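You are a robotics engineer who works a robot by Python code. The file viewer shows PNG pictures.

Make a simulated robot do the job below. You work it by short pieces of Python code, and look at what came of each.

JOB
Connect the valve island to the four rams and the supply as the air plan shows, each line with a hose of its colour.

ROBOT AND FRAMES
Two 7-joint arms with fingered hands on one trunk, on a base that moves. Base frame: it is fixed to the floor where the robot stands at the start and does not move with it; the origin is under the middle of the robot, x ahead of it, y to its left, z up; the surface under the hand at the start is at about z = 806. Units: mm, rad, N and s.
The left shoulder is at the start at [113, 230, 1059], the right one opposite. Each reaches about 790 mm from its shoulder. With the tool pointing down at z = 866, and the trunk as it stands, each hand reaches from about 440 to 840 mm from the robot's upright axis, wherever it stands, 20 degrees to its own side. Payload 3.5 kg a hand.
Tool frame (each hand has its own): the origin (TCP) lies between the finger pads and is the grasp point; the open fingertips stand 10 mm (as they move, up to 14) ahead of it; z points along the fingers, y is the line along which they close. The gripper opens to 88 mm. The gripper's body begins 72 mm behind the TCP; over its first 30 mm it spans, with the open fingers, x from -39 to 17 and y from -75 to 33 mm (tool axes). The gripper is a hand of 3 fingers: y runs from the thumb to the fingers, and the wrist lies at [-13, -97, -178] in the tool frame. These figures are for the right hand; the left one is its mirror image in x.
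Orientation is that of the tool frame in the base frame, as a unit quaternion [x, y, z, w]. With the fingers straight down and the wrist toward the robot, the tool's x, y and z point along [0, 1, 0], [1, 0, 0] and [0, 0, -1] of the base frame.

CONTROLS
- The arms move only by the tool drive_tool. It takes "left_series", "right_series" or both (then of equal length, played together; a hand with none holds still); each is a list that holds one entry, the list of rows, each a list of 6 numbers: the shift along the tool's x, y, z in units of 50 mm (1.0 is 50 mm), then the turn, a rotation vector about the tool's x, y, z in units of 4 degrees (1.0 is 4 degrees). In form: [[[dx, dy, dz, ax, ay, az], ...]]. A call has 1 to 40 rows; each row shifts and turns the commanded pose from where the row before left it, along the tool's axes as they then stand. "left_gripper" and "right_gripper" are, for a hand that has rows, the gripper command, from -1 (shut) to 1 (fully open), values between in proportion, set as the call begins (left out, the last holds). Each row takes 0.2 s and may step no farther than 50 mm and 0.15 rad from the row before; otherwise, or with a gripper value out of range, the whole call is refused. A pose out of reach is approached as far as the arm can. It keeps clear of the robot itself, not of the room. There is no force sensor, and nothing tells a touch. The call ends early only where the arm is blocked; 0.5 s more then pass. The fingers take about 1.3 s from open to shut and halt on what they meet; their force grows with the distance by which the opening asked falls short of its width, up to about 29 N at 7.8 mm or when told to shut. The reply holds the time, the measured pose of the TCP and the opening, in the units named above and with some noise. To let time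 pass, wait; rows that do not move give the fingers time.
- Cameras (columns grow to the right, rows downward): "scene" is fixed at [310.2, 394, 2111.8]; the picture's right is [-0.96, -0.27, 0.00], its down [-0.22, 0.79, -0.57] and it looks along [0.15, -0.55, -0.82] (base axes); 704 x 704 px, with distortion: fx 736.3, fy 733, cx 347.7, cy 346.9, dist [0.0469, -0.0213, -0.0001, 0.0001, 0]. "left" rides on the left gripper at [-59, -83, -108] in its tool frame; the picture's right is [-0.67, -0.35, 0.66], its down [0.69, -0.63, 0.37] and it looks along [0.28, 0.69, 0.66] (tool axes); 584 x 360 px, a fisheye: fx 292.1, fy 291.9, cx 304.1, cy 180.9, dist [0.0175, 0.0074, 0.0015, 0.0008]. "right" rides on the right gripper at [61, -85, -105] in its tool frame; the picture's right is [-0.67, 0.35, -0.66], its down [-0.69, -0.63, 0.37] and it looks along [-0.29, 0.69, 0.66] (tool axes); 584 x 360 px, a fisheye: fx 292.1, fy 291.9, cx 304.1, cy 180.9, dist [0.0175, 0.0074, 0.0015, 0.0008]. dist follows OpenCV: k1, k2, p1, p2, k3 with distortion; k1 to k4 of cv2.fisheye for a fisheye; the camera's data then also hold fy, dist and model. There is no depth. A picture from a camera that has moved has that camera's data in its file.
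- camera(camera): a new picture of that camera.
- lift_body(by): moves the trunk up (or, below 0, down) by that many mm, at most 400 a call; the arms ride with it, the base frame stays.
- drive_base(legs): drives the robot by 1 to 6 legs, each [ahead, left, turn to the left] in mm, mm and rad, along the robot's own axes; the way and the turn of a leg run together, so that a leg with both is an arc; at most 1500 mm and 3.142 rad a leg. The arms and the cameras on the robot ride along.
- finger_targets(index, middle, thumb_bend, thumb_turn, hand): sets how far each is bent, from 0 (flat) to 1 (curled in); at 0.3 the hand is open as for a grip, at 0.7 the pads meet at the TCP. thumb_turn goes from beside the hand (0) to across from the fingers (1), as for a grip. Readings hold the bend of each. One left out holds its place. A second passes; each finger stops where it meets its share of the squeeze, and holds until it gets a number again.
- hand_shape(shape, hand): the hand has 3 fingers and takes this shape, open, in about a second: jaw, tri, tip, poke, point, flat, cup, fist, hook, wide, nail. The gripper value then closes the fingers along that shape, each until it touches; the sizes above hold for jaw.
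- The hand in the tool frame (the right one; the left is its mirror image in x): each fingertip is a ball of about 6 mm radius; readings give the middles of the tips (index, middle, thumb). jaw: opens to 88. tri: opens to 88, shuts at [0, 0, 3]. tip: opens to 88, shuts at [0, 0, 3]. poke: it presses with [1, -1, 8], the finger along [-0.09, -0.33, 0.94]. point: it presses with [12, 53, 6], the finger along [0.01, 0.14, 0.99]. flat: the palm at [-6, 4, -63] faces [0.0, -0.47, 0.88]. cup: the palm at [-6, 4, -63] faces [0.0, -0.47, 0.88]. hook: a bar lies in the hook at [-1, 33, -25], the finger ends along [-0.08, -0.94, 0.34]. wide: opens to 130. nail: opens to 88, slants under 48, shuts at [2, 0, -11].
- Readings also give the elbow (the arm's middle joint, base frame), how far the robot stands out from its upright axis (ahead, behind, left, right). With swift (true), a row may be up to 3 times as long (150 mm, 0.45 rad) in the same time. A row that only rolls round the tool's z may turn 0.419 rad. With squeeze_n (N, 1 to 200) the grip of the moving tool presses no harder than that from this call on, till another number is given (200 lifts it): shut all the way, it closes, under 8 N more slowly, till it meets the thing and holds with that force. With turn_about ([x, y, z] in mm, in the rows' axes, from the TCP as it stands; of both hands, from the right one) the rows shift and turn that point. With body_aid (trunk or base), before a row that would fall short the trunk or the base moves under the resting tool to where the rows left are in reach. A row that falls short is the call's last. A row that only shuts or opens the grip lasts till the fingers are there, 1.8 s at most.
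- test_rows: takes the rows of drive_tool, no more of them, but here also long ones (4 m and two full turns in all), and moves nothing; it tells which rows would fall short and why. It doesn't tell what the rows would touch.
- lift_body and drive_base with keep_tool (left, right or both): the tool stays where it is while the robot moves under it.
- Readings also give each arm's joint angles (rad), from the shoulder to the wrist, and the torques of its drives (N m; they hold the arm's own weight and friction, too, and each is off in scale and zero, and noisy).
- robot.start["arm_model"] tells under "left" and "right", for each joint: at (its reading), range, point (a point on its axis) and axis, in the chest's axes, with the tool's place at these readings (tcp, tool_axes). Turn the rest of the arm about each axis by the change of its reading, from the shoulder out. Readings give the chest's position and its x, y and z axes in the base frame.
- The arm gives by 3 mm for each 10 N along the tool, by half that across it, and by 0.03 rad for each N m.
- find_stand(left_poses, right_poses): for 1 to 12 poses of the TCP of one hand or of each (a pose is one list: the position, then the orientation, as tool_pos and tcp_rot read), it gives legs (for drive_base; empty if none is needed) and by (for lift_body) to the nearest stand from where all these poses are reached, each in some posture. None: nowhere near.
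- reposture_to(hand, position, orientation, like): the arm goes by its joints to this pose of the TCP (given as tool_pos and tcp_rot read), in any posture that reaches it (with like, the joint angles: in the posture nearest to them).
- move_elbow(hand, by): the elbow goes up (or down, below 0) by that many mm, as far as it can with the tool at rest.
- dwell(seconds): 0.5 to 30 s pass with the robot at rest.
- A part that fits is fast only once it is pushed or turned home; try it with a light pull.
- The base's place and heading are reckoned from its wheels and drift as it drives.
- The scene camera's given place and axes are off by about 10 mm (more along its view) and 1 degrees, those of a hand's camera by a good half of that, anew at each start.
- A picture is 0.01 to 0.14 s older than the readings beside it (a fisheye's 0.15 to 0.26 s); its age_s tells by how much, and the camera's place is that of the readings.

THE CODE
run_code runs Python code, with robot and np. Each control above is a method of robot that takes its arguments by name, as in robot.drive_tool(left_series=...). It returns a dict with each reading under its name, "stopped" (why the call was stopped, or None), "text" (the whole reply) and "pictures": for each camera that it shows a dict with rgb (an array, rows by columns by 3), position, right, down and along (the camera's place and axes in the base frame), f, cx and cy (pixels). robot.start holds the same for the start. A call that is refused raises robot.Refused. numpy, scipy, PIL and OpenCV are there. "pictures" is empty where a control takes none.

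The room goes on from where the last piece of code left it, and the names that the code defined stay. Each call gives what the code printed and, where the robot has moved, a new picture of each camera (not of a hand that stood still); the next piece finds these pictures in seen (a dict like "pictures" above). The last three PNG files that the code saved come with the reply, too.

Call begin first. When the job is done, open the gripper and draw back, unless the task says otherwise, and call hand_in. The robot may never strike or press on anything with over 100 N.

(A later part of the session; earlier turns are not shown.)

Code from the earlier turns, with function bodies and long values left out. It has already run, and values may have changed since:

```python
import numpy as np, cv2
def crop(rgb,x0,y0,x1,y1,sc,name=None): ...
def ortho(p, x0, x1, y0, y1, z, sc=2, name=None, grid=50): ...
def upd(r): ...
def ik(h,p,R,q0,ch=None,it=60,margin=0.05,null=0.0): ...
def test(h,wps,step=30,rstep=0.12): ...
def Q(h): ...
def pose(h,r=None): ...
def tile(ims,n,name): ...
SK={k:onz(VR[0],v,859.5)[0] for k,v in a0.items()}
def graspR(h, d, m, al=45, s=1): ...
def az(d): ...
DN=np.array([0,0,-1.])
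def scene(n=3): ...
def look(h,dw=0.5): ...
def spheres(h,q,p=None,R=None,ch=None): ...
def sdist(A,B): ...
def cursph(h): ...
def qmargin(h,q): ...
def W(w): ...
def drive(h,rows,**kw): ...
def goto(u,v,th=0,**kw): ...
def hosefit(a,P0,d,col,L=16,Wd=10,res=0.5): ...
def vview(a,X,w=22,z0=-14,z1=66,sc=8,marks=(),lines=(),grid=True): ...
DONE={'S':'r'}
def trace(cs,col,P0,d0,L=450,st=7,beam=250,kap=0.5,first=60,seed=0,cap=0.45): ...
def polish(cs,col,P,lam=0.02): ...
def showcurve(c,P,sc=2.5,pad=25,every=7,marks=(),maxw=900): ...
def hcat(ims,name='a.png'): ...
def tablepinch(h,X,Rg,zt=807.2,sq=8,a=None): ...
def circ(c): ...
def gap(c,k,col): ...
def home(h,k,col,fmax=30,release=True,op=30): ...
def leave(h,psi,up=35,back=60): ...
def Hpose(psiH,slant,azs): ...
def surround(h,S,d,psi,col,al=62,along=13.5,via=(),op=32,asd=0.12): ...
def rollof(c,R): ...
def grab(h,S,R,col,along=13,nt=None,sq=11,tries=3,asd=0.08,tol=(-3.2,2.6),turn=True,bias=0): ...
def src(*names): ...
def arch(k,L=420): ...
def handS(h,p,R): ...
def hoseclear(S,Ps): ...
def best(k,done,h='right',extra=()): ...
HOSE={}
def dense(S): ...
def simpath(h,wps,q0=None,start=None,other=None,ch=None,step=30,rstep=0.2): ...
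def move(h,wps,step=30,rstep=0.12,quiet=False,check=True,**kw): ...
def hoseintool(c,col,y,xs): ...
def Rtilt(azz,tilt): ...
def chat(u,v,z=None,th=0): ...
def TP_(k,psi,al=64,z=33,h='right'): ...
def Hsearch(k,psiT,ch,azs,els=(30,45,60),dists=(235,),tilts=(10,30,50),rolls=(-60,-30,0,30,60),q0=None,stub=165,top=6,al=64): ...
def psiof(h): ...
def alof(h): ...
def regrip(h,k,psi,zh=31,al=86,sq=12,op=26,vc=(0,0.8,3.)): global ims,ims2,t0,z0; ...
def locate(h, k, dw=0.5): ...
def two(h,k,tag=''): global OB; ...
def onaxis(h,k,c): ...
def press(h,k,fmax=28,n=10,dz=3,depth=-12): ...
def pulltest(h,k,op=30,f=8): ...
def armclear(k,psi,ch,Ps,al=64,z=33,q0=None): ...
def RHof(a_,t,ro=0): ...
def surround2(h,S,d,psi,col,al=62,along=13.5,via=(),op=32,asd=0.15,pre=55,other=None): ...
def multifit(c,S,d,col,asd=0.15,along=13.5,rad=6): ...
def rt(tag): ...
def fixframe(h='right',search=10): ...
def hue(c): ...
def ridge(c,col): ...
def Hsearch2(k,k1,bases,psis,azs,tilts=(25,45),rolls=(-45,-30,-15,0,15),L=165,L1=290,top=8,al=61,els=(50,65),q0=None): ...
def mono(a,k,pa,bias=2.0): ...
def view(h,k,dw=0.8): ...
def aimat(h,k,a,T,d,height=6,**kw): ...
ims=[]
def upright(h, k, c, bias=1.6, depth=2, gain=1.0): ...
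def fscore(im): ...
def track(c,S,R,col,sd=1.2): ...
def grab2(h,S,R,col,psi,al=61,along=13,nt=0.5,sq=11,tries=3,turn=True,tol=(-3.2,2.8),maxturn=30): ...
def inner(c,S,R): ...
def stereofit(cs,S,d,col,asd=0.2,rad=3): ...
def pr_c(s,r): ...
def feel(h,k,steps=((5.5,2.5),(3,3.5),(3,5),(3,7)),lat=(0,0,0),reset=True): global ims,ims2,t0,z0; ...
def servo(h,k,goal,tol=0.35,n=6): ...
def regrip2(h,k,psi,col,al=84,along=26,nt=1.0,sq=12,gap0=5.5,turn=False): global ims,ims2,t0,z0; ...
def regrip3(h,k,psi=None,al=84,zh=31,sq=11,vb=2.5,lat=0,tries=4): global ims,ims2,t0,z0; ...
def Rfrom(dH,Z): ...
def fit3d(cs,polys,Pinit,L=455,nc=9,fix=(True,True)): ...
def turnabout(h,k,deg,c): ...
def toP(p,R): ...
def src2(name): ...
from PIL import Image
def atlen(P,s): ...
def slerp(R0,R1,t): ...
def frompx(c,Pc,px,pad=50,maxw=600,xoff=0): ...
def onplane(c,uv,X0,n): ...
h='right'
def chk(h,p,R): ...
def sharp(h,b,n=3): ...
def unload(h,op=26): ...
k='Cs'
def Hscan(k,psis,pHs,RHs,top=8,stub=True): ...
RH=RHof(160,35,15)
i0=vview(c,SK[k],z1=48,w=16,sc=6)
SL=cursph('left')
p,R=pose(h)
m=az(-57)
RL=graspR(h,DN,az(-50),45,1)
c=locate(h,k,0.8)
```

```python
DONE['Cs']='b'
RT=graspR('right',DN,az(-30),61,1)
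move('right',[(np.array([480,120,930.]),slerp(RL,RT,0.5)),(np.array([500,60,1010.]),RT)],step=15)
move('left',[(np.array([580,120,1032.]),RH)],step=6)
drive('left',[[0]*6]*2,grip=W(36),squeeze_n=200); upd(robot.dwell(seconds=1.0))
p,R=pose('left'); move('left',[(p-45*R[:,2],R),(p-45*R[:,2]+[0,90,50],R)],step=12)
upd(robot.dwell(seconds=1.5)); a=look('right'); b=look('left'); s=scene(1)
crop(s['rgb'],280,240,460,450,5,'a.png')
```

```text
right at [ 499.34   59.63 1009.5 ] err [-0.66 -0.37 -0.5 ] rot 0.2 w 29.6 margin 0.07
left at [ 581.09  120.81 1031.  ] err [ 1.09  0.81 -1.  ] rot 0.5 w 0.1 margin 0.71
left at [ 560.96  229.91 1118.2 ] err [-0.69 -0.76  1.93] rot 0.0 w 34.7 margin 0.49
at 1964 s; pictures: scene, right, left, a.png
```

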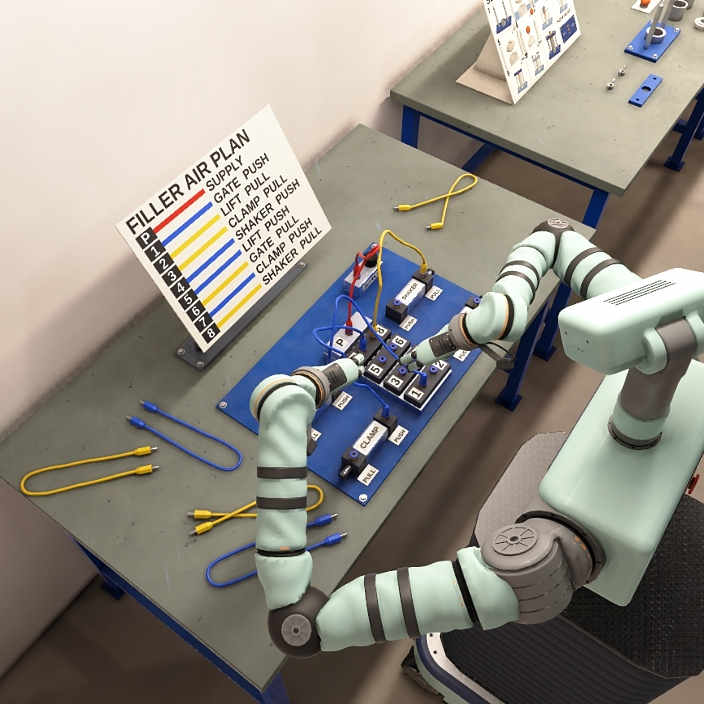

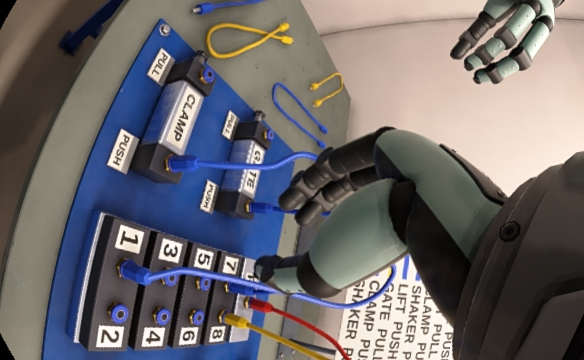

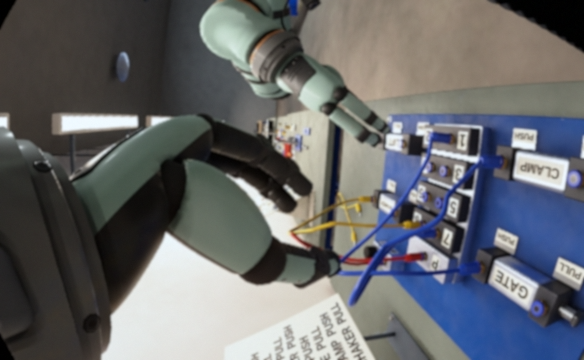

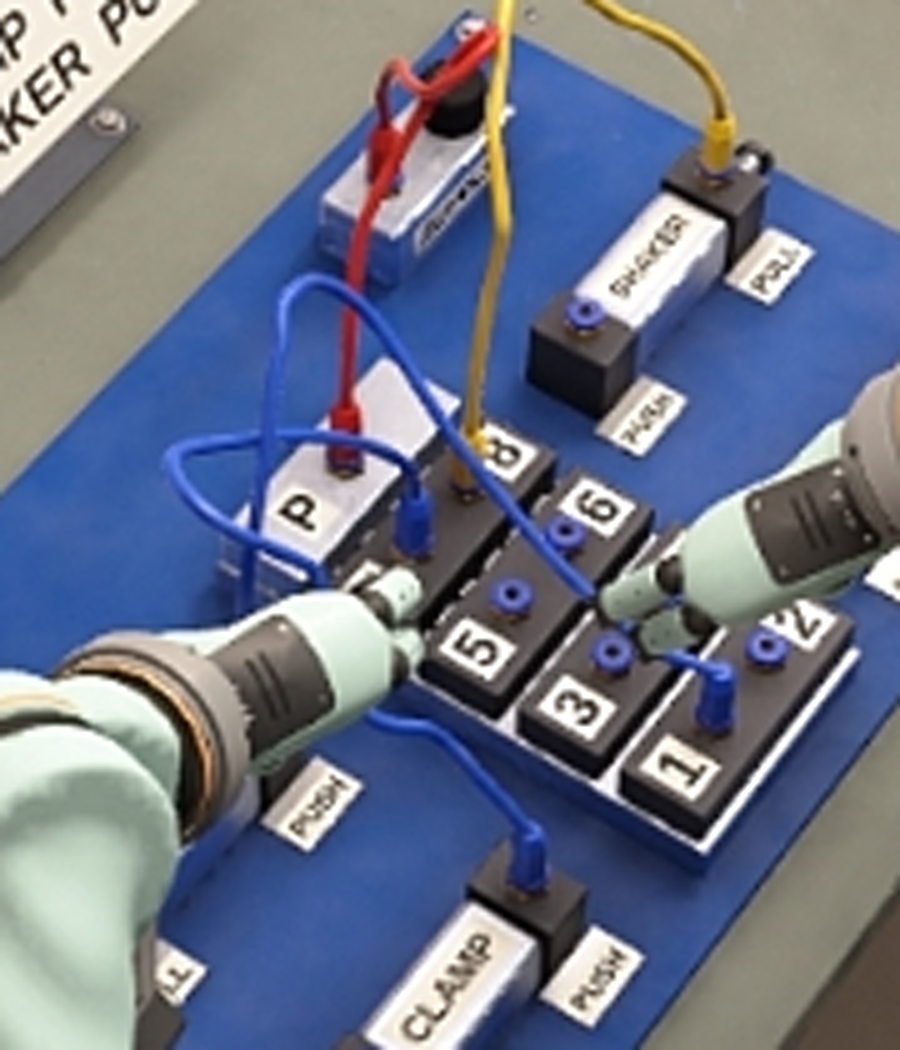

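```python
p,R=pose('left'); move('left',[(np.array([600,400,1130.]),R)],step=25)
move('right',[(np.array([540,-40,1080.]),graspR('right',DN,az(0),61,1))],step=20)
a=locate('right','7',1.0); b=look('left'); s=scene(2)
crop(s['rgb'],290,270,450,440,6,'a.png')
Image.fromarray(cv2.resize(a['rgb'],None,fx=2,fy=2,interpolation=cv2.INTER_CUBIC)).save('b.png')
Image.fromarray(cv2.resize(b['rgb'],None,fx=2,fy=2,interpolation=cv2.INTER_CUBIC)).save('c.png')
```

```text
left at [ 600.69  401.15 1131.3 ] err [0.69 1.15 1.3 ] rot 0.2 w 34.7 margin 0.03
right at [ 539.15  -41.86 1080.7 ] err [-0.85 -1.86  0.7 ] rot 0.2 w 29.6 margin 0.32
at 1970 s; pictures: scene, right, left, a.png, b.png, c.png
```

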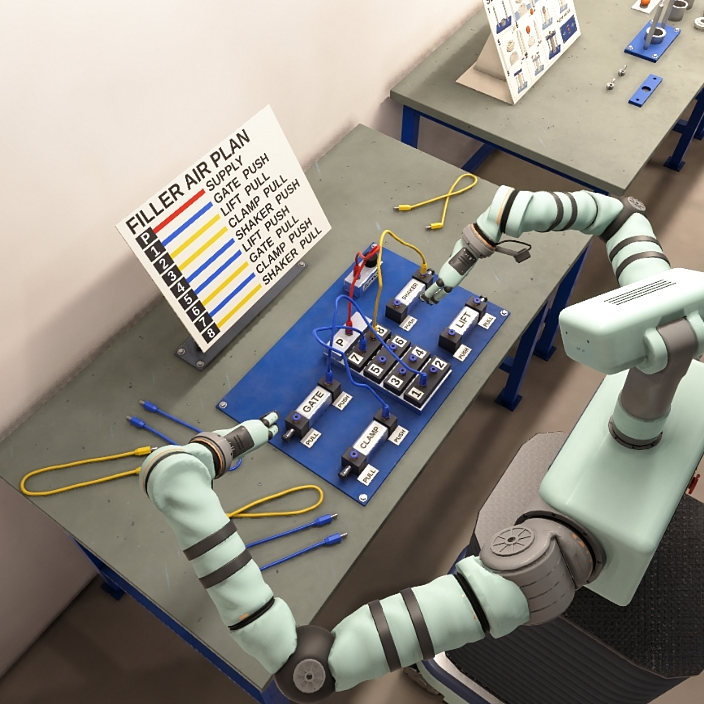

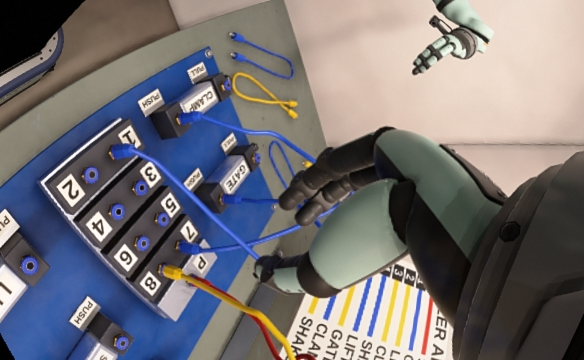

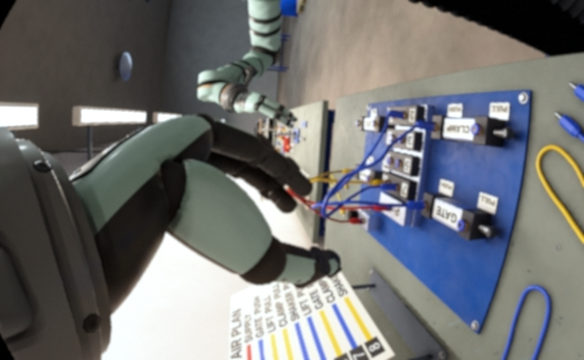

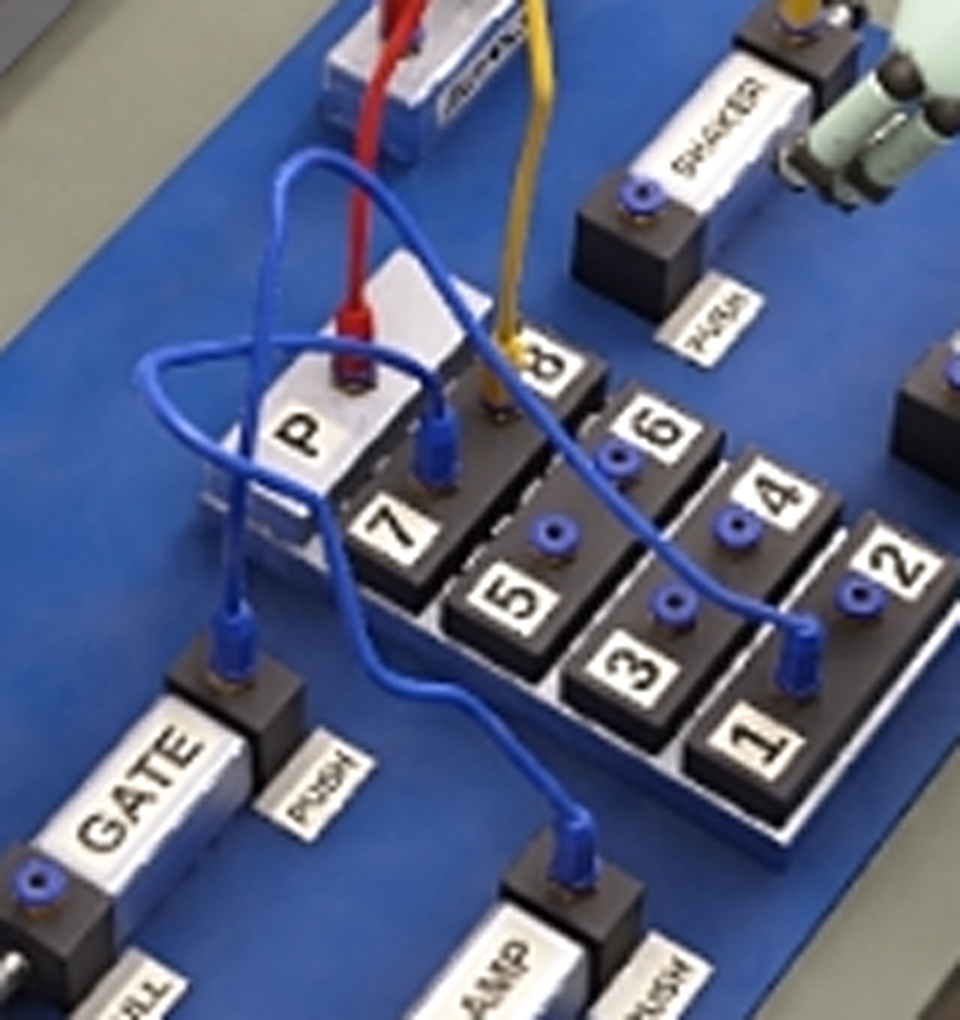

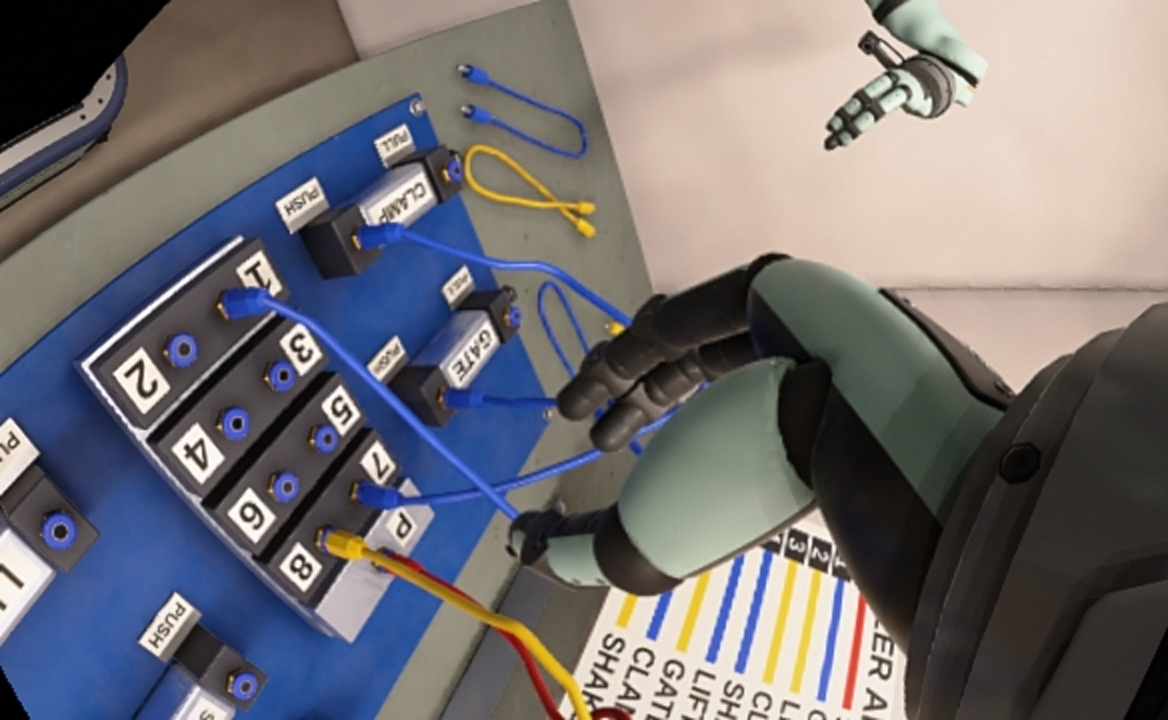

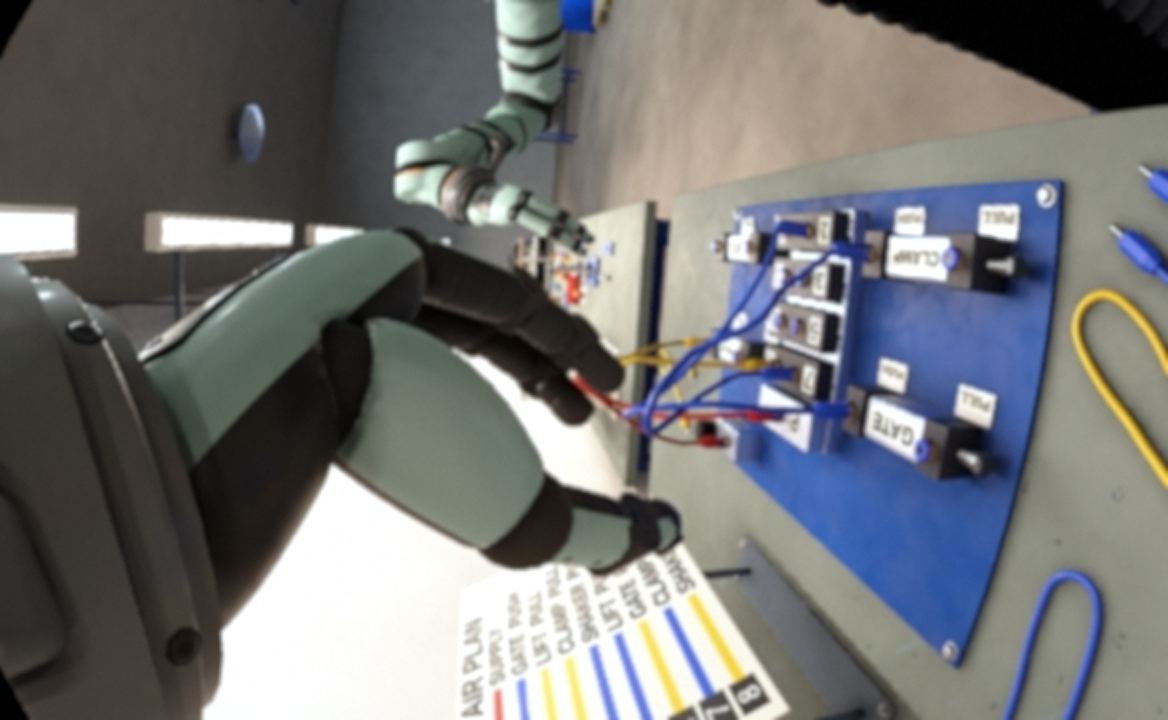

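```python
ps=np.array([(437,415),(432,378),(390,352),(330,342),(260,345),(190,355),(148,368),(160,400),(200,445),(250,470),(315,495),(335,560),(360,640),(390,682),(455,697),(510,750),(572,810)])/6+[290,270]-0.45
pl=np.array([(838,247),(800,275),(765,310),(720,335),(680,370),(652,400),(648,432),(680,408),(720,385),(760,370)])/2-0.25
pr=np.array([(403,232),(450,250),(500,265),(550,270),(590,297),(625,320),(403,502),(500,488),(600,453),(660,425)])/2-0.25
P=fit3d([s,b,a],[ps,pl,pr],[SK['7']+[0,0,30],(665,40,950),(695,130,1020),(650,140,1020),(590,140,970),SK['Cs']+[0,0,30]])
print(P[::6].round(0)); HOSE['7']=P
hcat([showcurve(s,P,maxw=500),showcurve(a,P,maxw=500),showcurve(b,P,maxw=500)])
print({k_:(v.shape, v[::len(v)//6].round(0).tolist()) for k_,v in HOSE.items() if k_!='7'})
```

```text
fit3d rms px 1.0 length 466
[[ 656.   10.  892.]
 [ 656.   18.  922.]
 [ 662.   34.  947.]
 [ 669.   54.  969.]
 [ 670.   74.  993.]
 [ 679.   99. 1007.]
 [ 691.  125. 1018.]
 [ 684.  144. 1041.]
 [ 660.  152. 1049.]
 [ 634.  149. 1035.]
 [ 616.  138. 1013.]
 [ 599.  141.  987.]
 [ 581.  146.  962.]
 [ 564.  131.  937.]
 [ 545.  120.  912.]]
{'8': ((49, 3), [[656.0, -30.0, 872.0], [656.0, -40.0, 975.0], [658.0, -81.0, 1045.0], [660.0, -136.0, 1068.0], [662.0, -192.0, 1044.0], [663.0, -232.0, 973.0], [664.0, -243.0, 870.0]]), 'P': ((49, 3), [[706.0, -10.0, 872.0], [710.0, -17.0, 983.0], [724.0, -44.0, 1060.0], [745.0, -81.0, 1085.0], [765.0, -118.0, 1058.0], [780.0, -145.0, 980.0], [784.0, -152.0, 868.0]]), '1': ((90, 3), [[667.0, 110.0, 890.0], [672.0, 94.0, 965.0], [680.0, 73.0, 1035.0], [685.0, 16.0, 1014.0], [631.0, 29.0, 962.0], [566.0, 30.0, 921.0]])}
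at 1970 s; pictures: a.png
```

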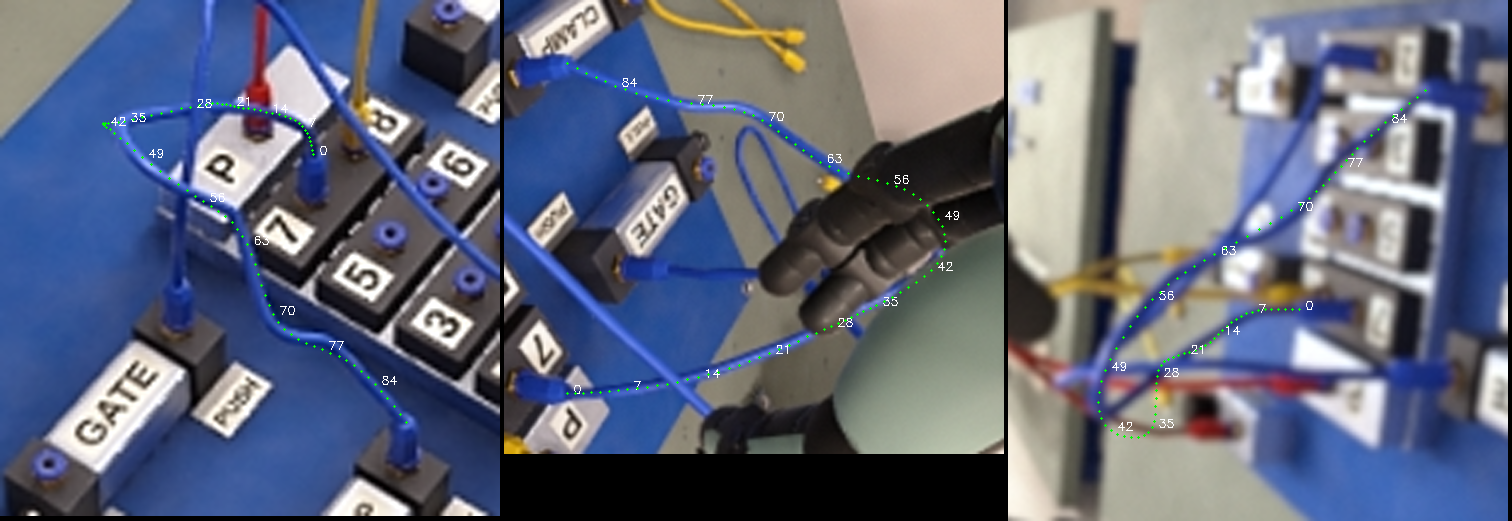

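```python
Rg=Rtilt(70,0)
wps=[(np.array([560,-20,1180.]),graspR('right',DN,az(0),75,1)),(np.array([620,100,1150.]),Rg)]
print(simpath('right',wps),test('right',wps))
print(simpath('left',[(np.array([560,430,1130.]),RHof(190,35,0))]))
```

```text
{'err': 0.0, 'margin': 0.41, 'env': 230.02, 'other': 179.56, 'hose': 104.94, 'q': array([ 2.14,  0.72, -1.51,  1.6 ,  2.04, -1.89,  2.26])} every row is in reach
right fingertips at the last pose, as now bent (base frame): [[534.0, -398.0, 1146.0], [524.0, -409.0, 1145.0], [496.0, -376.0, 1147.0]]
{'err': 0.0, 'margin': 0.22, 'env': 290.62, 'other': 366.65, 'hose': 245.47, 'q': array([ 0.62,  1.49, -0.01,  2.05,  2.15, -1.34, -0.51])}
at 1970 s; pictures: scene
```

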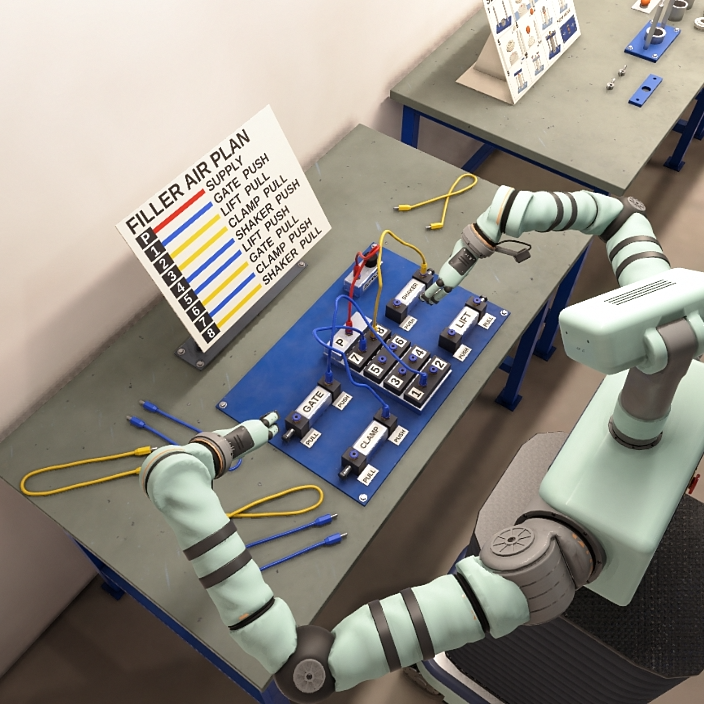

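```python
RlP=graspR('left',[0,0.69,-0.72],az(0),0,1)
move('right',wps,step=25)
w=[(np.array([640,420,1150.]),RlP)]; print(simpath('left',w),test('left',w))
move('left',w,step=25)
goto(110,417)
move('right',[(np.array([640,430,930.]),Rtilt(60,0))],step=25)
a=look('right',1.0); Image.fromarray(cv2.resize(a['rgb'],None,fx=2,fy=2,interpolation=cv2.INTER_CUBIC)).save('a.png')
ortho(a,560,780,360,580,808,4,'b.png',20)
```

```text
right at [ 620.55  101.19 1149.2 ] err [ 0.55  1.19 -0.8 ] rot 0.5 w 29.6 margin 0.69
{'err': 0.0, 'margin': 0.22, 'env': 215.15, 'other': 179.01, 'hose': 238.53, 'q': array([ 0.61,  1.  ,  0.1 ,  2.12,  1.54, -1.43, -1.6 ])} every row is in reach
left fingertips at the last pose, as now bent (base frame): [[639.0, -111.0, 1129.0], [637.0, -121.0, 1139.0], [650.0, -83.0, 1168.0]]
left at [ 639.3   418.11 1151.3 ] err [-0.7  -1.89  1.3 ] rot 0.6 w 34.8 margin 0.39
base (array([108.82, 411.76]), np.float64(0.5460682084371455)) None
right at [641.49 429.48 929.5 ] err [ 1.49 -0.52 -0.5 ] rot 0.2 w 29.6 margin 0.34
at 1984 s; pictures: scene, right, left, a.png, b.png
```

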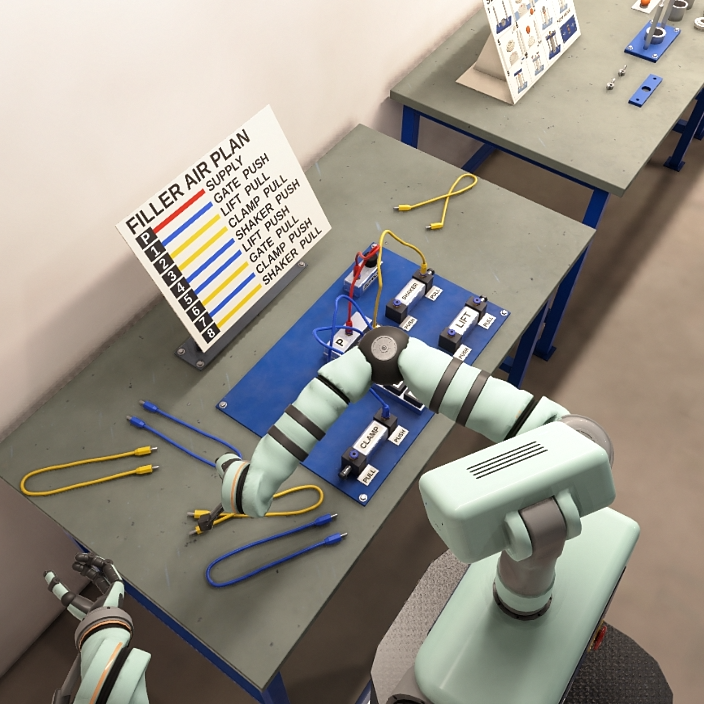

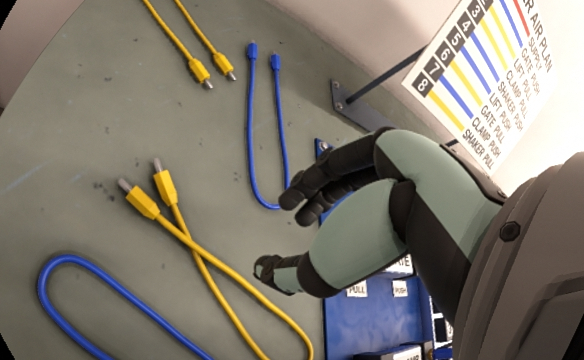

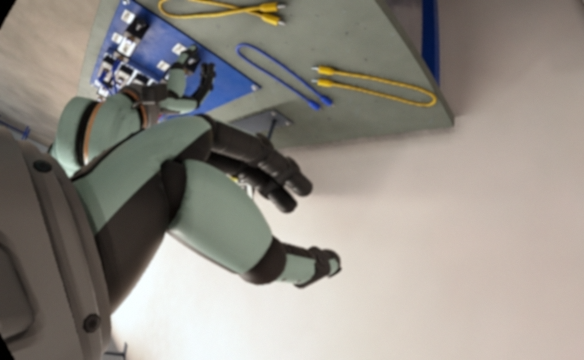

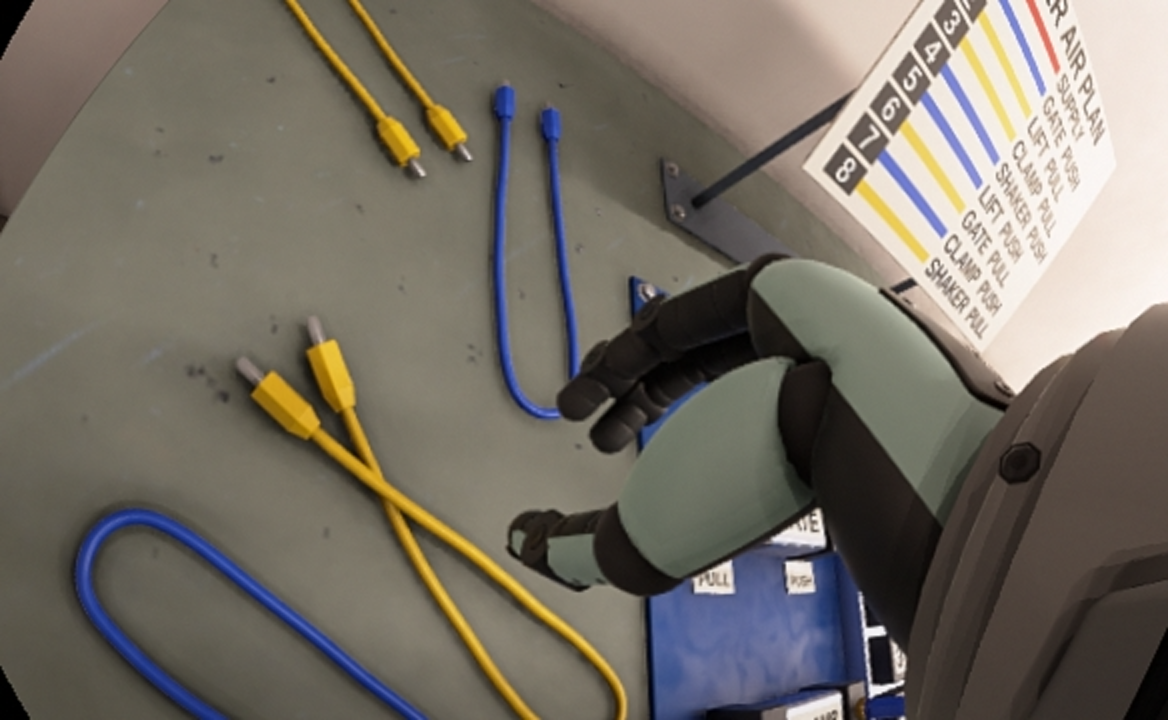

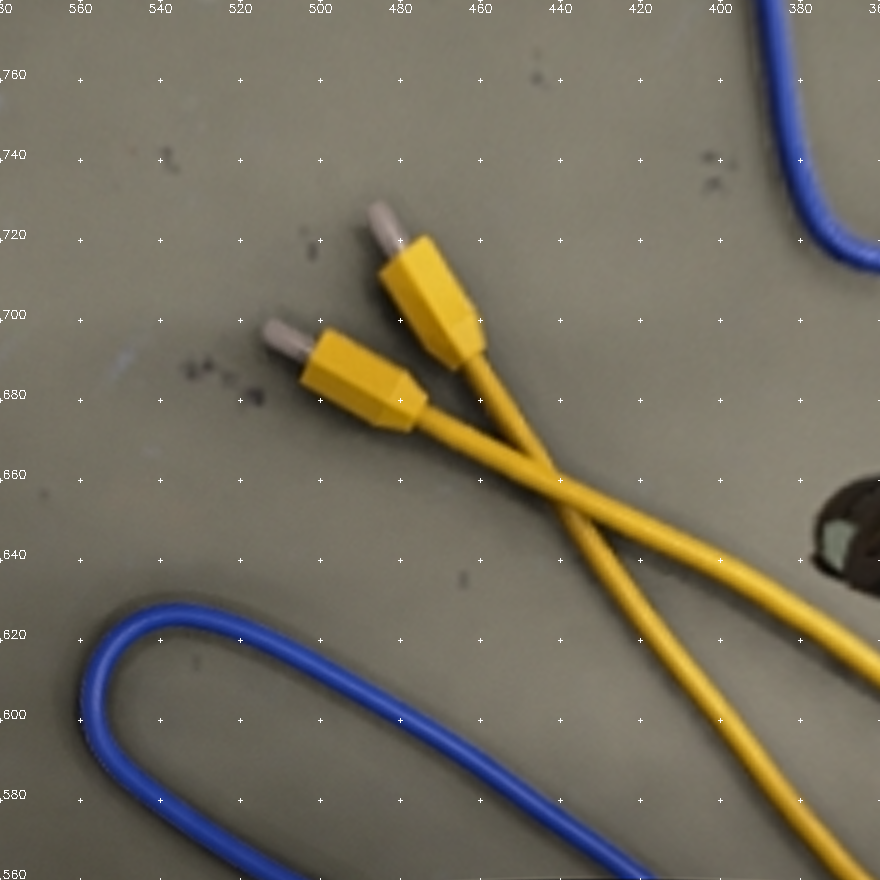

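```python
move('right',[(np.array([640,340,900.]),Rtilt(75,0))],step=25)
a2=look('right',1.0)
move('right',[(np.array([690,350,900.]),Rtilt(130,0))],step=25)
a3=look('right',1.0)
Pt=trace([a,a2,a3],'y',[676.5,472,809],az(243),L=230,first=20); Pt=polish([a,a2,a3],'y',Pt)
for i in range(0,len(Pt),2): print(i*7,Pt[i].round(1))
hcat([showcurve(x,Pt,maxw=550) for x in (a,a2,a3)])
```

```text
right at [637.74 341.39 899.5 ] err [-2.26  1.39 -0.5 ] rot 0.5 w 29.6 margin 0.63
right at [690.68 348.73 899.2 ] err [ 0.68 -1.27 -0.8 ] rot 0.3 w 29.6 margin 0.97
0 [676.8 473.3 802.7]
14 [669.6 462.8 808. ]
28 [662.8 450.6 809.4]
42 [656.6 438.1 808.7]
56 [650.6 425.4 808.8]
70 [644.5 412.8 807.9]
84 [638.3 400.3 807.8]
98 [631.6 388.1 806.8]
112 [624.4 376.2 805.6]
126 [616.7 364.5 804.7]
140 [609.1 352.8 803.8]
154 [601.9 340.8 803.2]
168 [593.9 329.3 802.7]
182 [585.  318.5 801.9]
196 [574.8 309.1 801.6]
210 [562.1 304.5 802.5]
224 [548.5 302.7 802.9]
at 1990 s; pictures: scene, right, a.png
```

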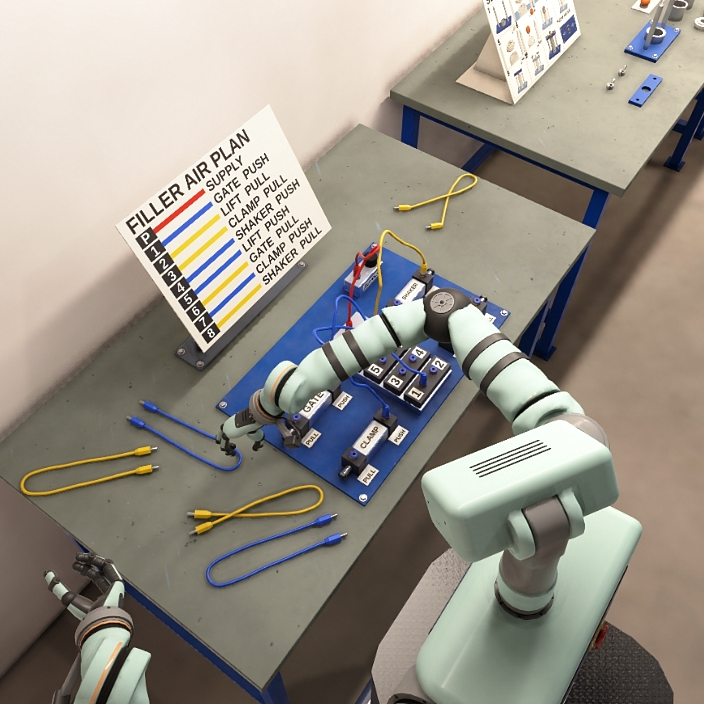

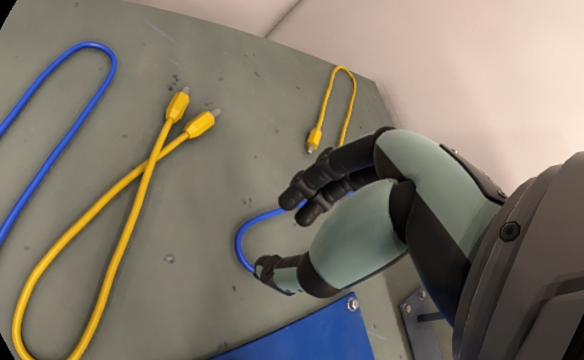

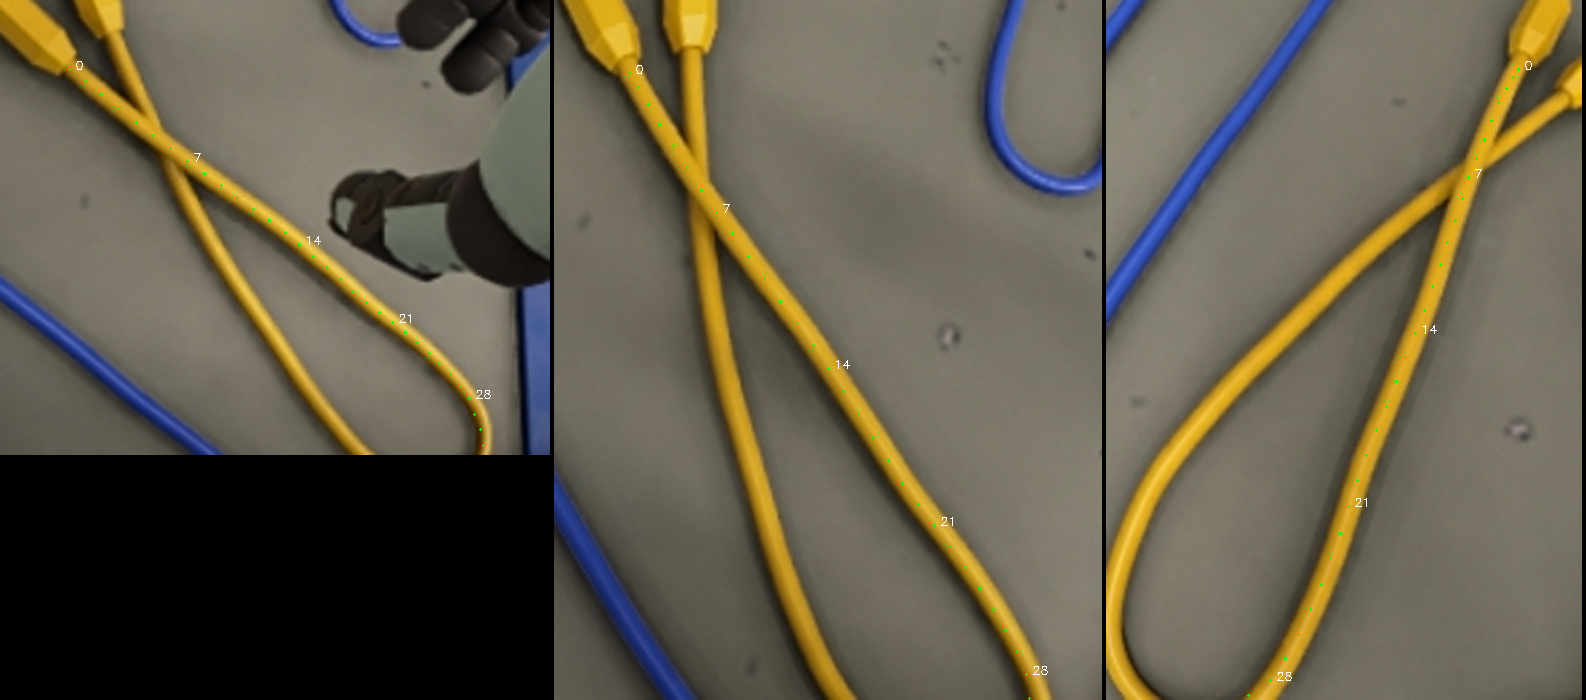

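```python
h='right'; X=np.array([635,394,809.5]); d=az(62); Rg=graspR(h,d,DN,0,1)
move(h,[(np.r_[X[:2],862],Rg)],step=20,grip=W(17),squeeze_n=200)
a=look(h); r=hosefit(a,X,d,'y',L=12); print(r)
X=r[0]; a,ii=tablepinch(h,X,Rg); hcat(ii)
```

```text
right at [634.87 393.22 863.1 ] err [-0.13 -0.78  1.1 ] rot 0.2 w 16.9 margin 0.35
(array([634.9 , 394.06, 809.5 ]), array([0.51, 0.86, 0.  ]), 49, 6.0)
down [ 0.34 -0.36  0.28] F [-0.44 -0.38  1.38] tipz [807.52 807.46 807.73]
tips [ 7.9  4.5  3.9 -6.9  5.   4.6  0.1 -9.8  5.1]
at 2002 s; pictures: scene, right, a.png
```

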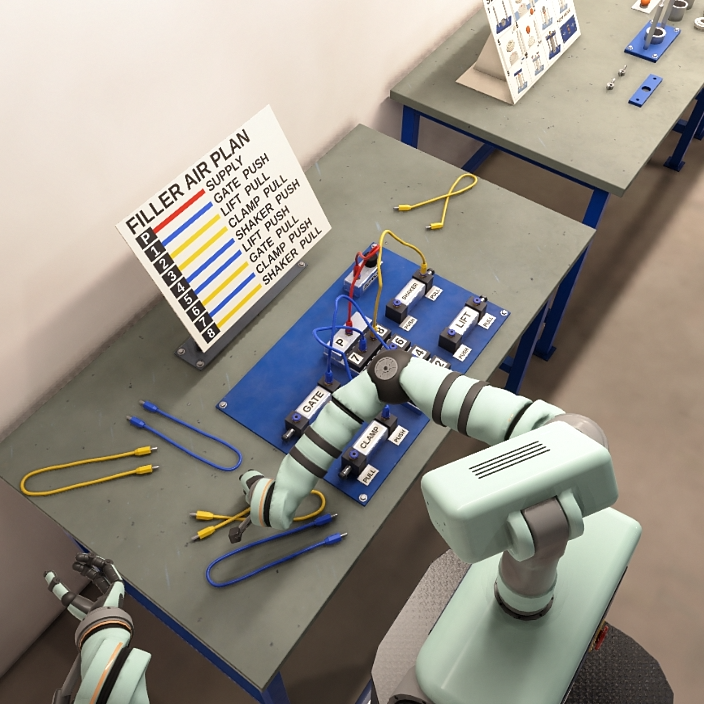

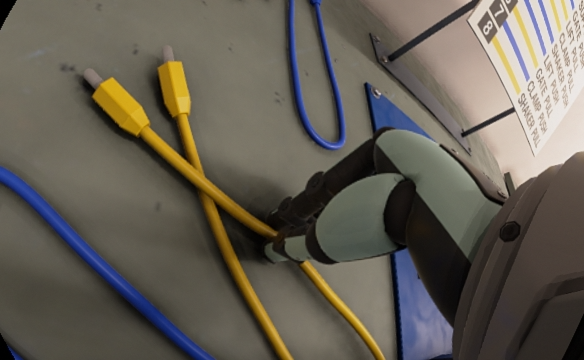

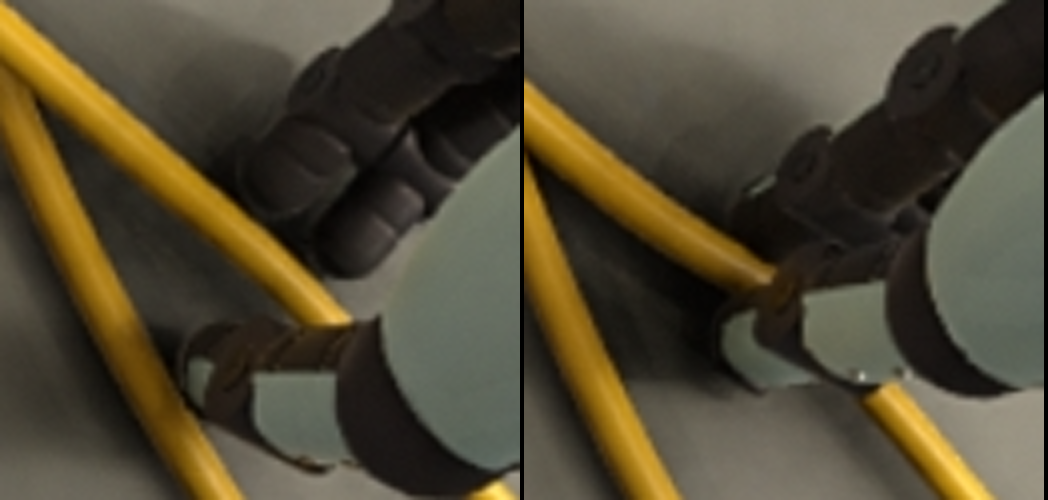

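```python
p,R=pose(h)
move(h,[(p+[0,0,25],R)],step=5,quiet=True)
move(h,[(p+[0,10,120],Rtilt(70,5)),(np.array([620,410,1040.]),Rtilt(90,18))],step=10,rstep=0.05)
a=look(h); print(a['tips'].ravel())
move(h,[(np.array([590,390,1150.]),Rtilt(110,30)),(np.array([570,380,1220.]),Rtilt(122,40))],step=10,rstep=0.05)
upd(robot.dwell(seconds=3)); a=look(h); b=look('left'); s=scene(1); print(a['tips'].ravel())
Image.fromarray(cv2.resize(b['rgb'],None,fx=2,fy=2,interpolation=cv2.INTER_CUBIC)).save('a.png')
crop(s['rgb'],220,350,350,530,6,'b.png')
```

```text
right at [ 620.33  409.17 1039.9 ] err [ 0.33 -0.83 -0.1 ] rot 0.2 w 0.0 margin 0.56
[ 9.3  2.8  4.1 -8.   4.8  6.   0.8 -9.3  4.5]
right at [ 570.6   379.03 1219.4 ] err [ 0.6  -0.97 -0.6 ] rot 0.6 w 0.0 margin 0.55
[ 9.3  2.8  4.1 -8.   4.8  6.   0.8 -9.3  4.5]
at 2018 s; pictures: scene, right, a.png, b.png
```

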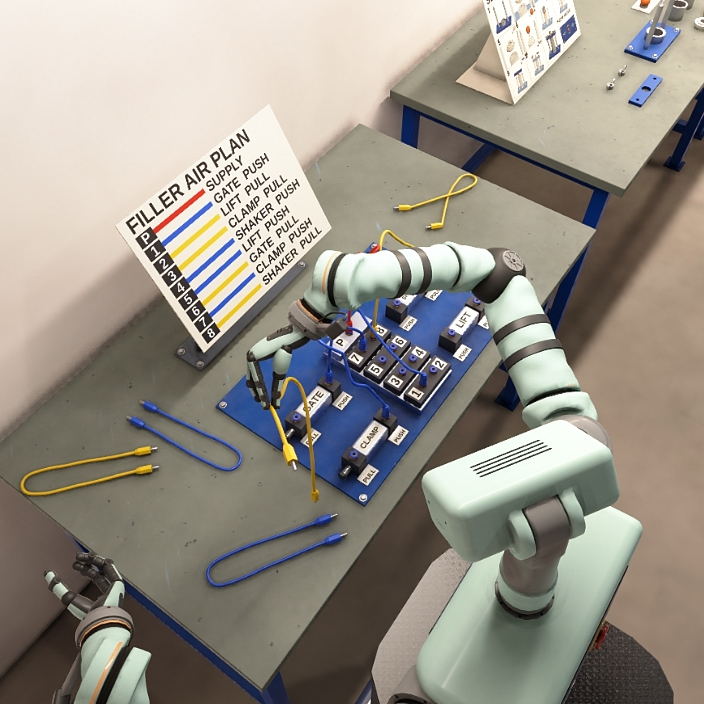

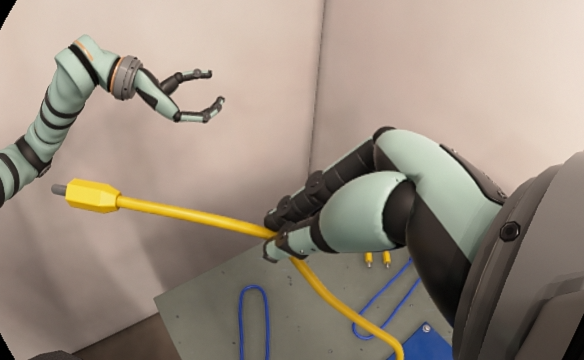

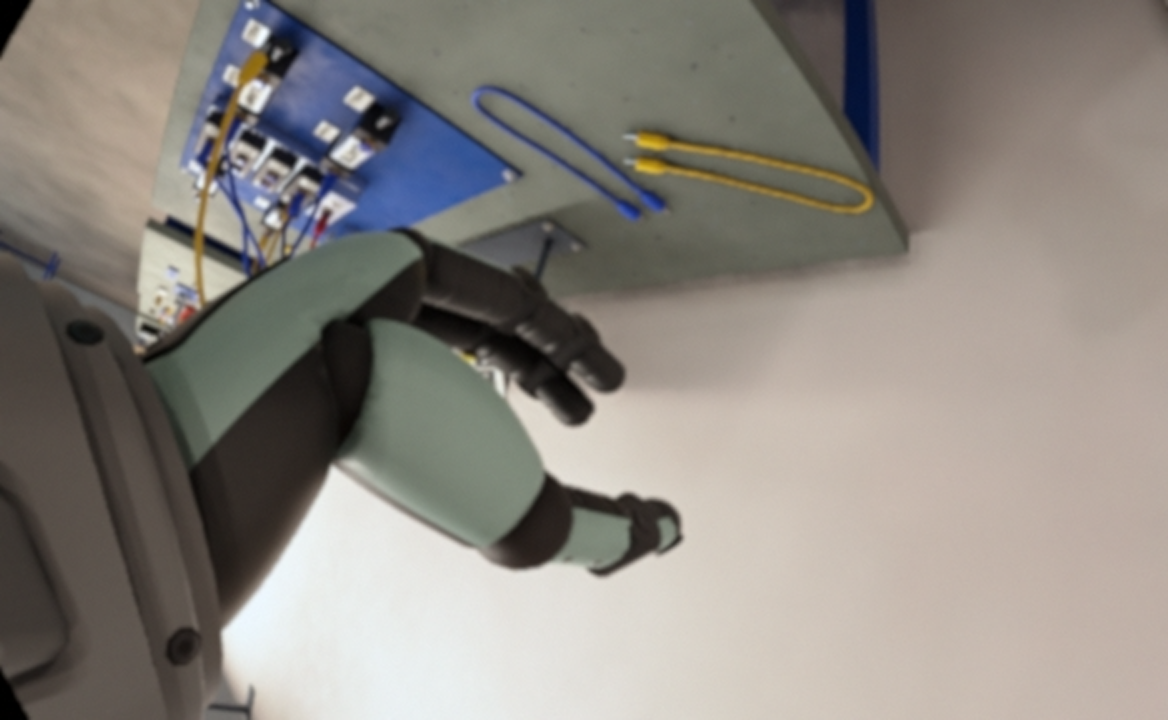

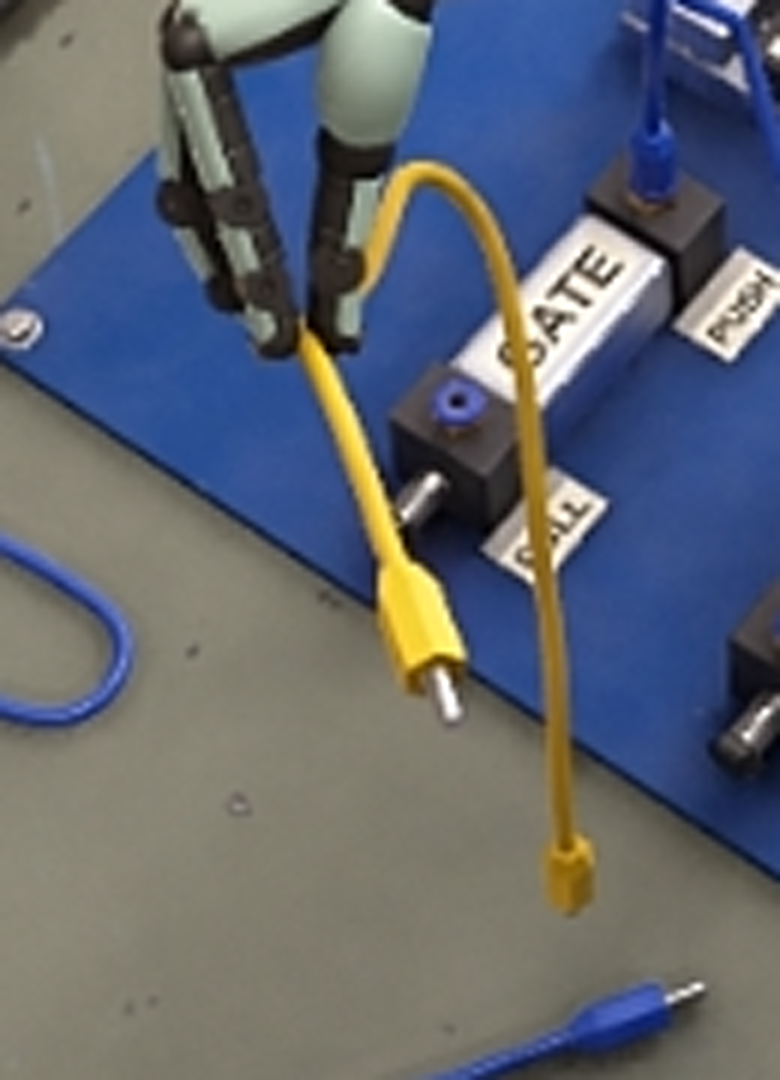

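```python
move('right',[(np.array([600,400,1220.]),Rtilt(95,40))],step=10,rstep=0.05)
move('left',[(np.array([600,480,1050.]),RlP)],step=20) if False else None
w=[(np.array([630,560,1090.]),RlP)]; print(simpath('left',w),test('left',w))
upd(robot.dwell(seconds=2)); b=look('left'); s=scene(1)
Image.fromarray(cv2.resize(b['rgb'],None,fx=2,fy=2,interpolation=cv2.INTER_CUBIC)).save('a.png')
crop(s['rgb'],200,350,330,530,6,'b.png')
```

```text
right at [ 599.42  402.28 1218.4 ] err [-0.58  2.28 -1.6 ] rot 0.5 w 0.0 margin 0.58
{'err': 0.0, 'margin': 0.18, 'env': 240.39, 'other': 163.25, 'hose': 366.91, 'q': array([ 0.76,  0.84, -0.4 ,  2.33,  1.05, -1.48, -1.13])} every row is in reach
left fingertips at the last pose, as now bent (base frame): [[679.0, 24.0, 1068.0], [676.0, 15.0, 1078.0], [689.0, 53.0, 1107.0]]
at 2023 s; pictures: scene, right, a.png, b.png
```

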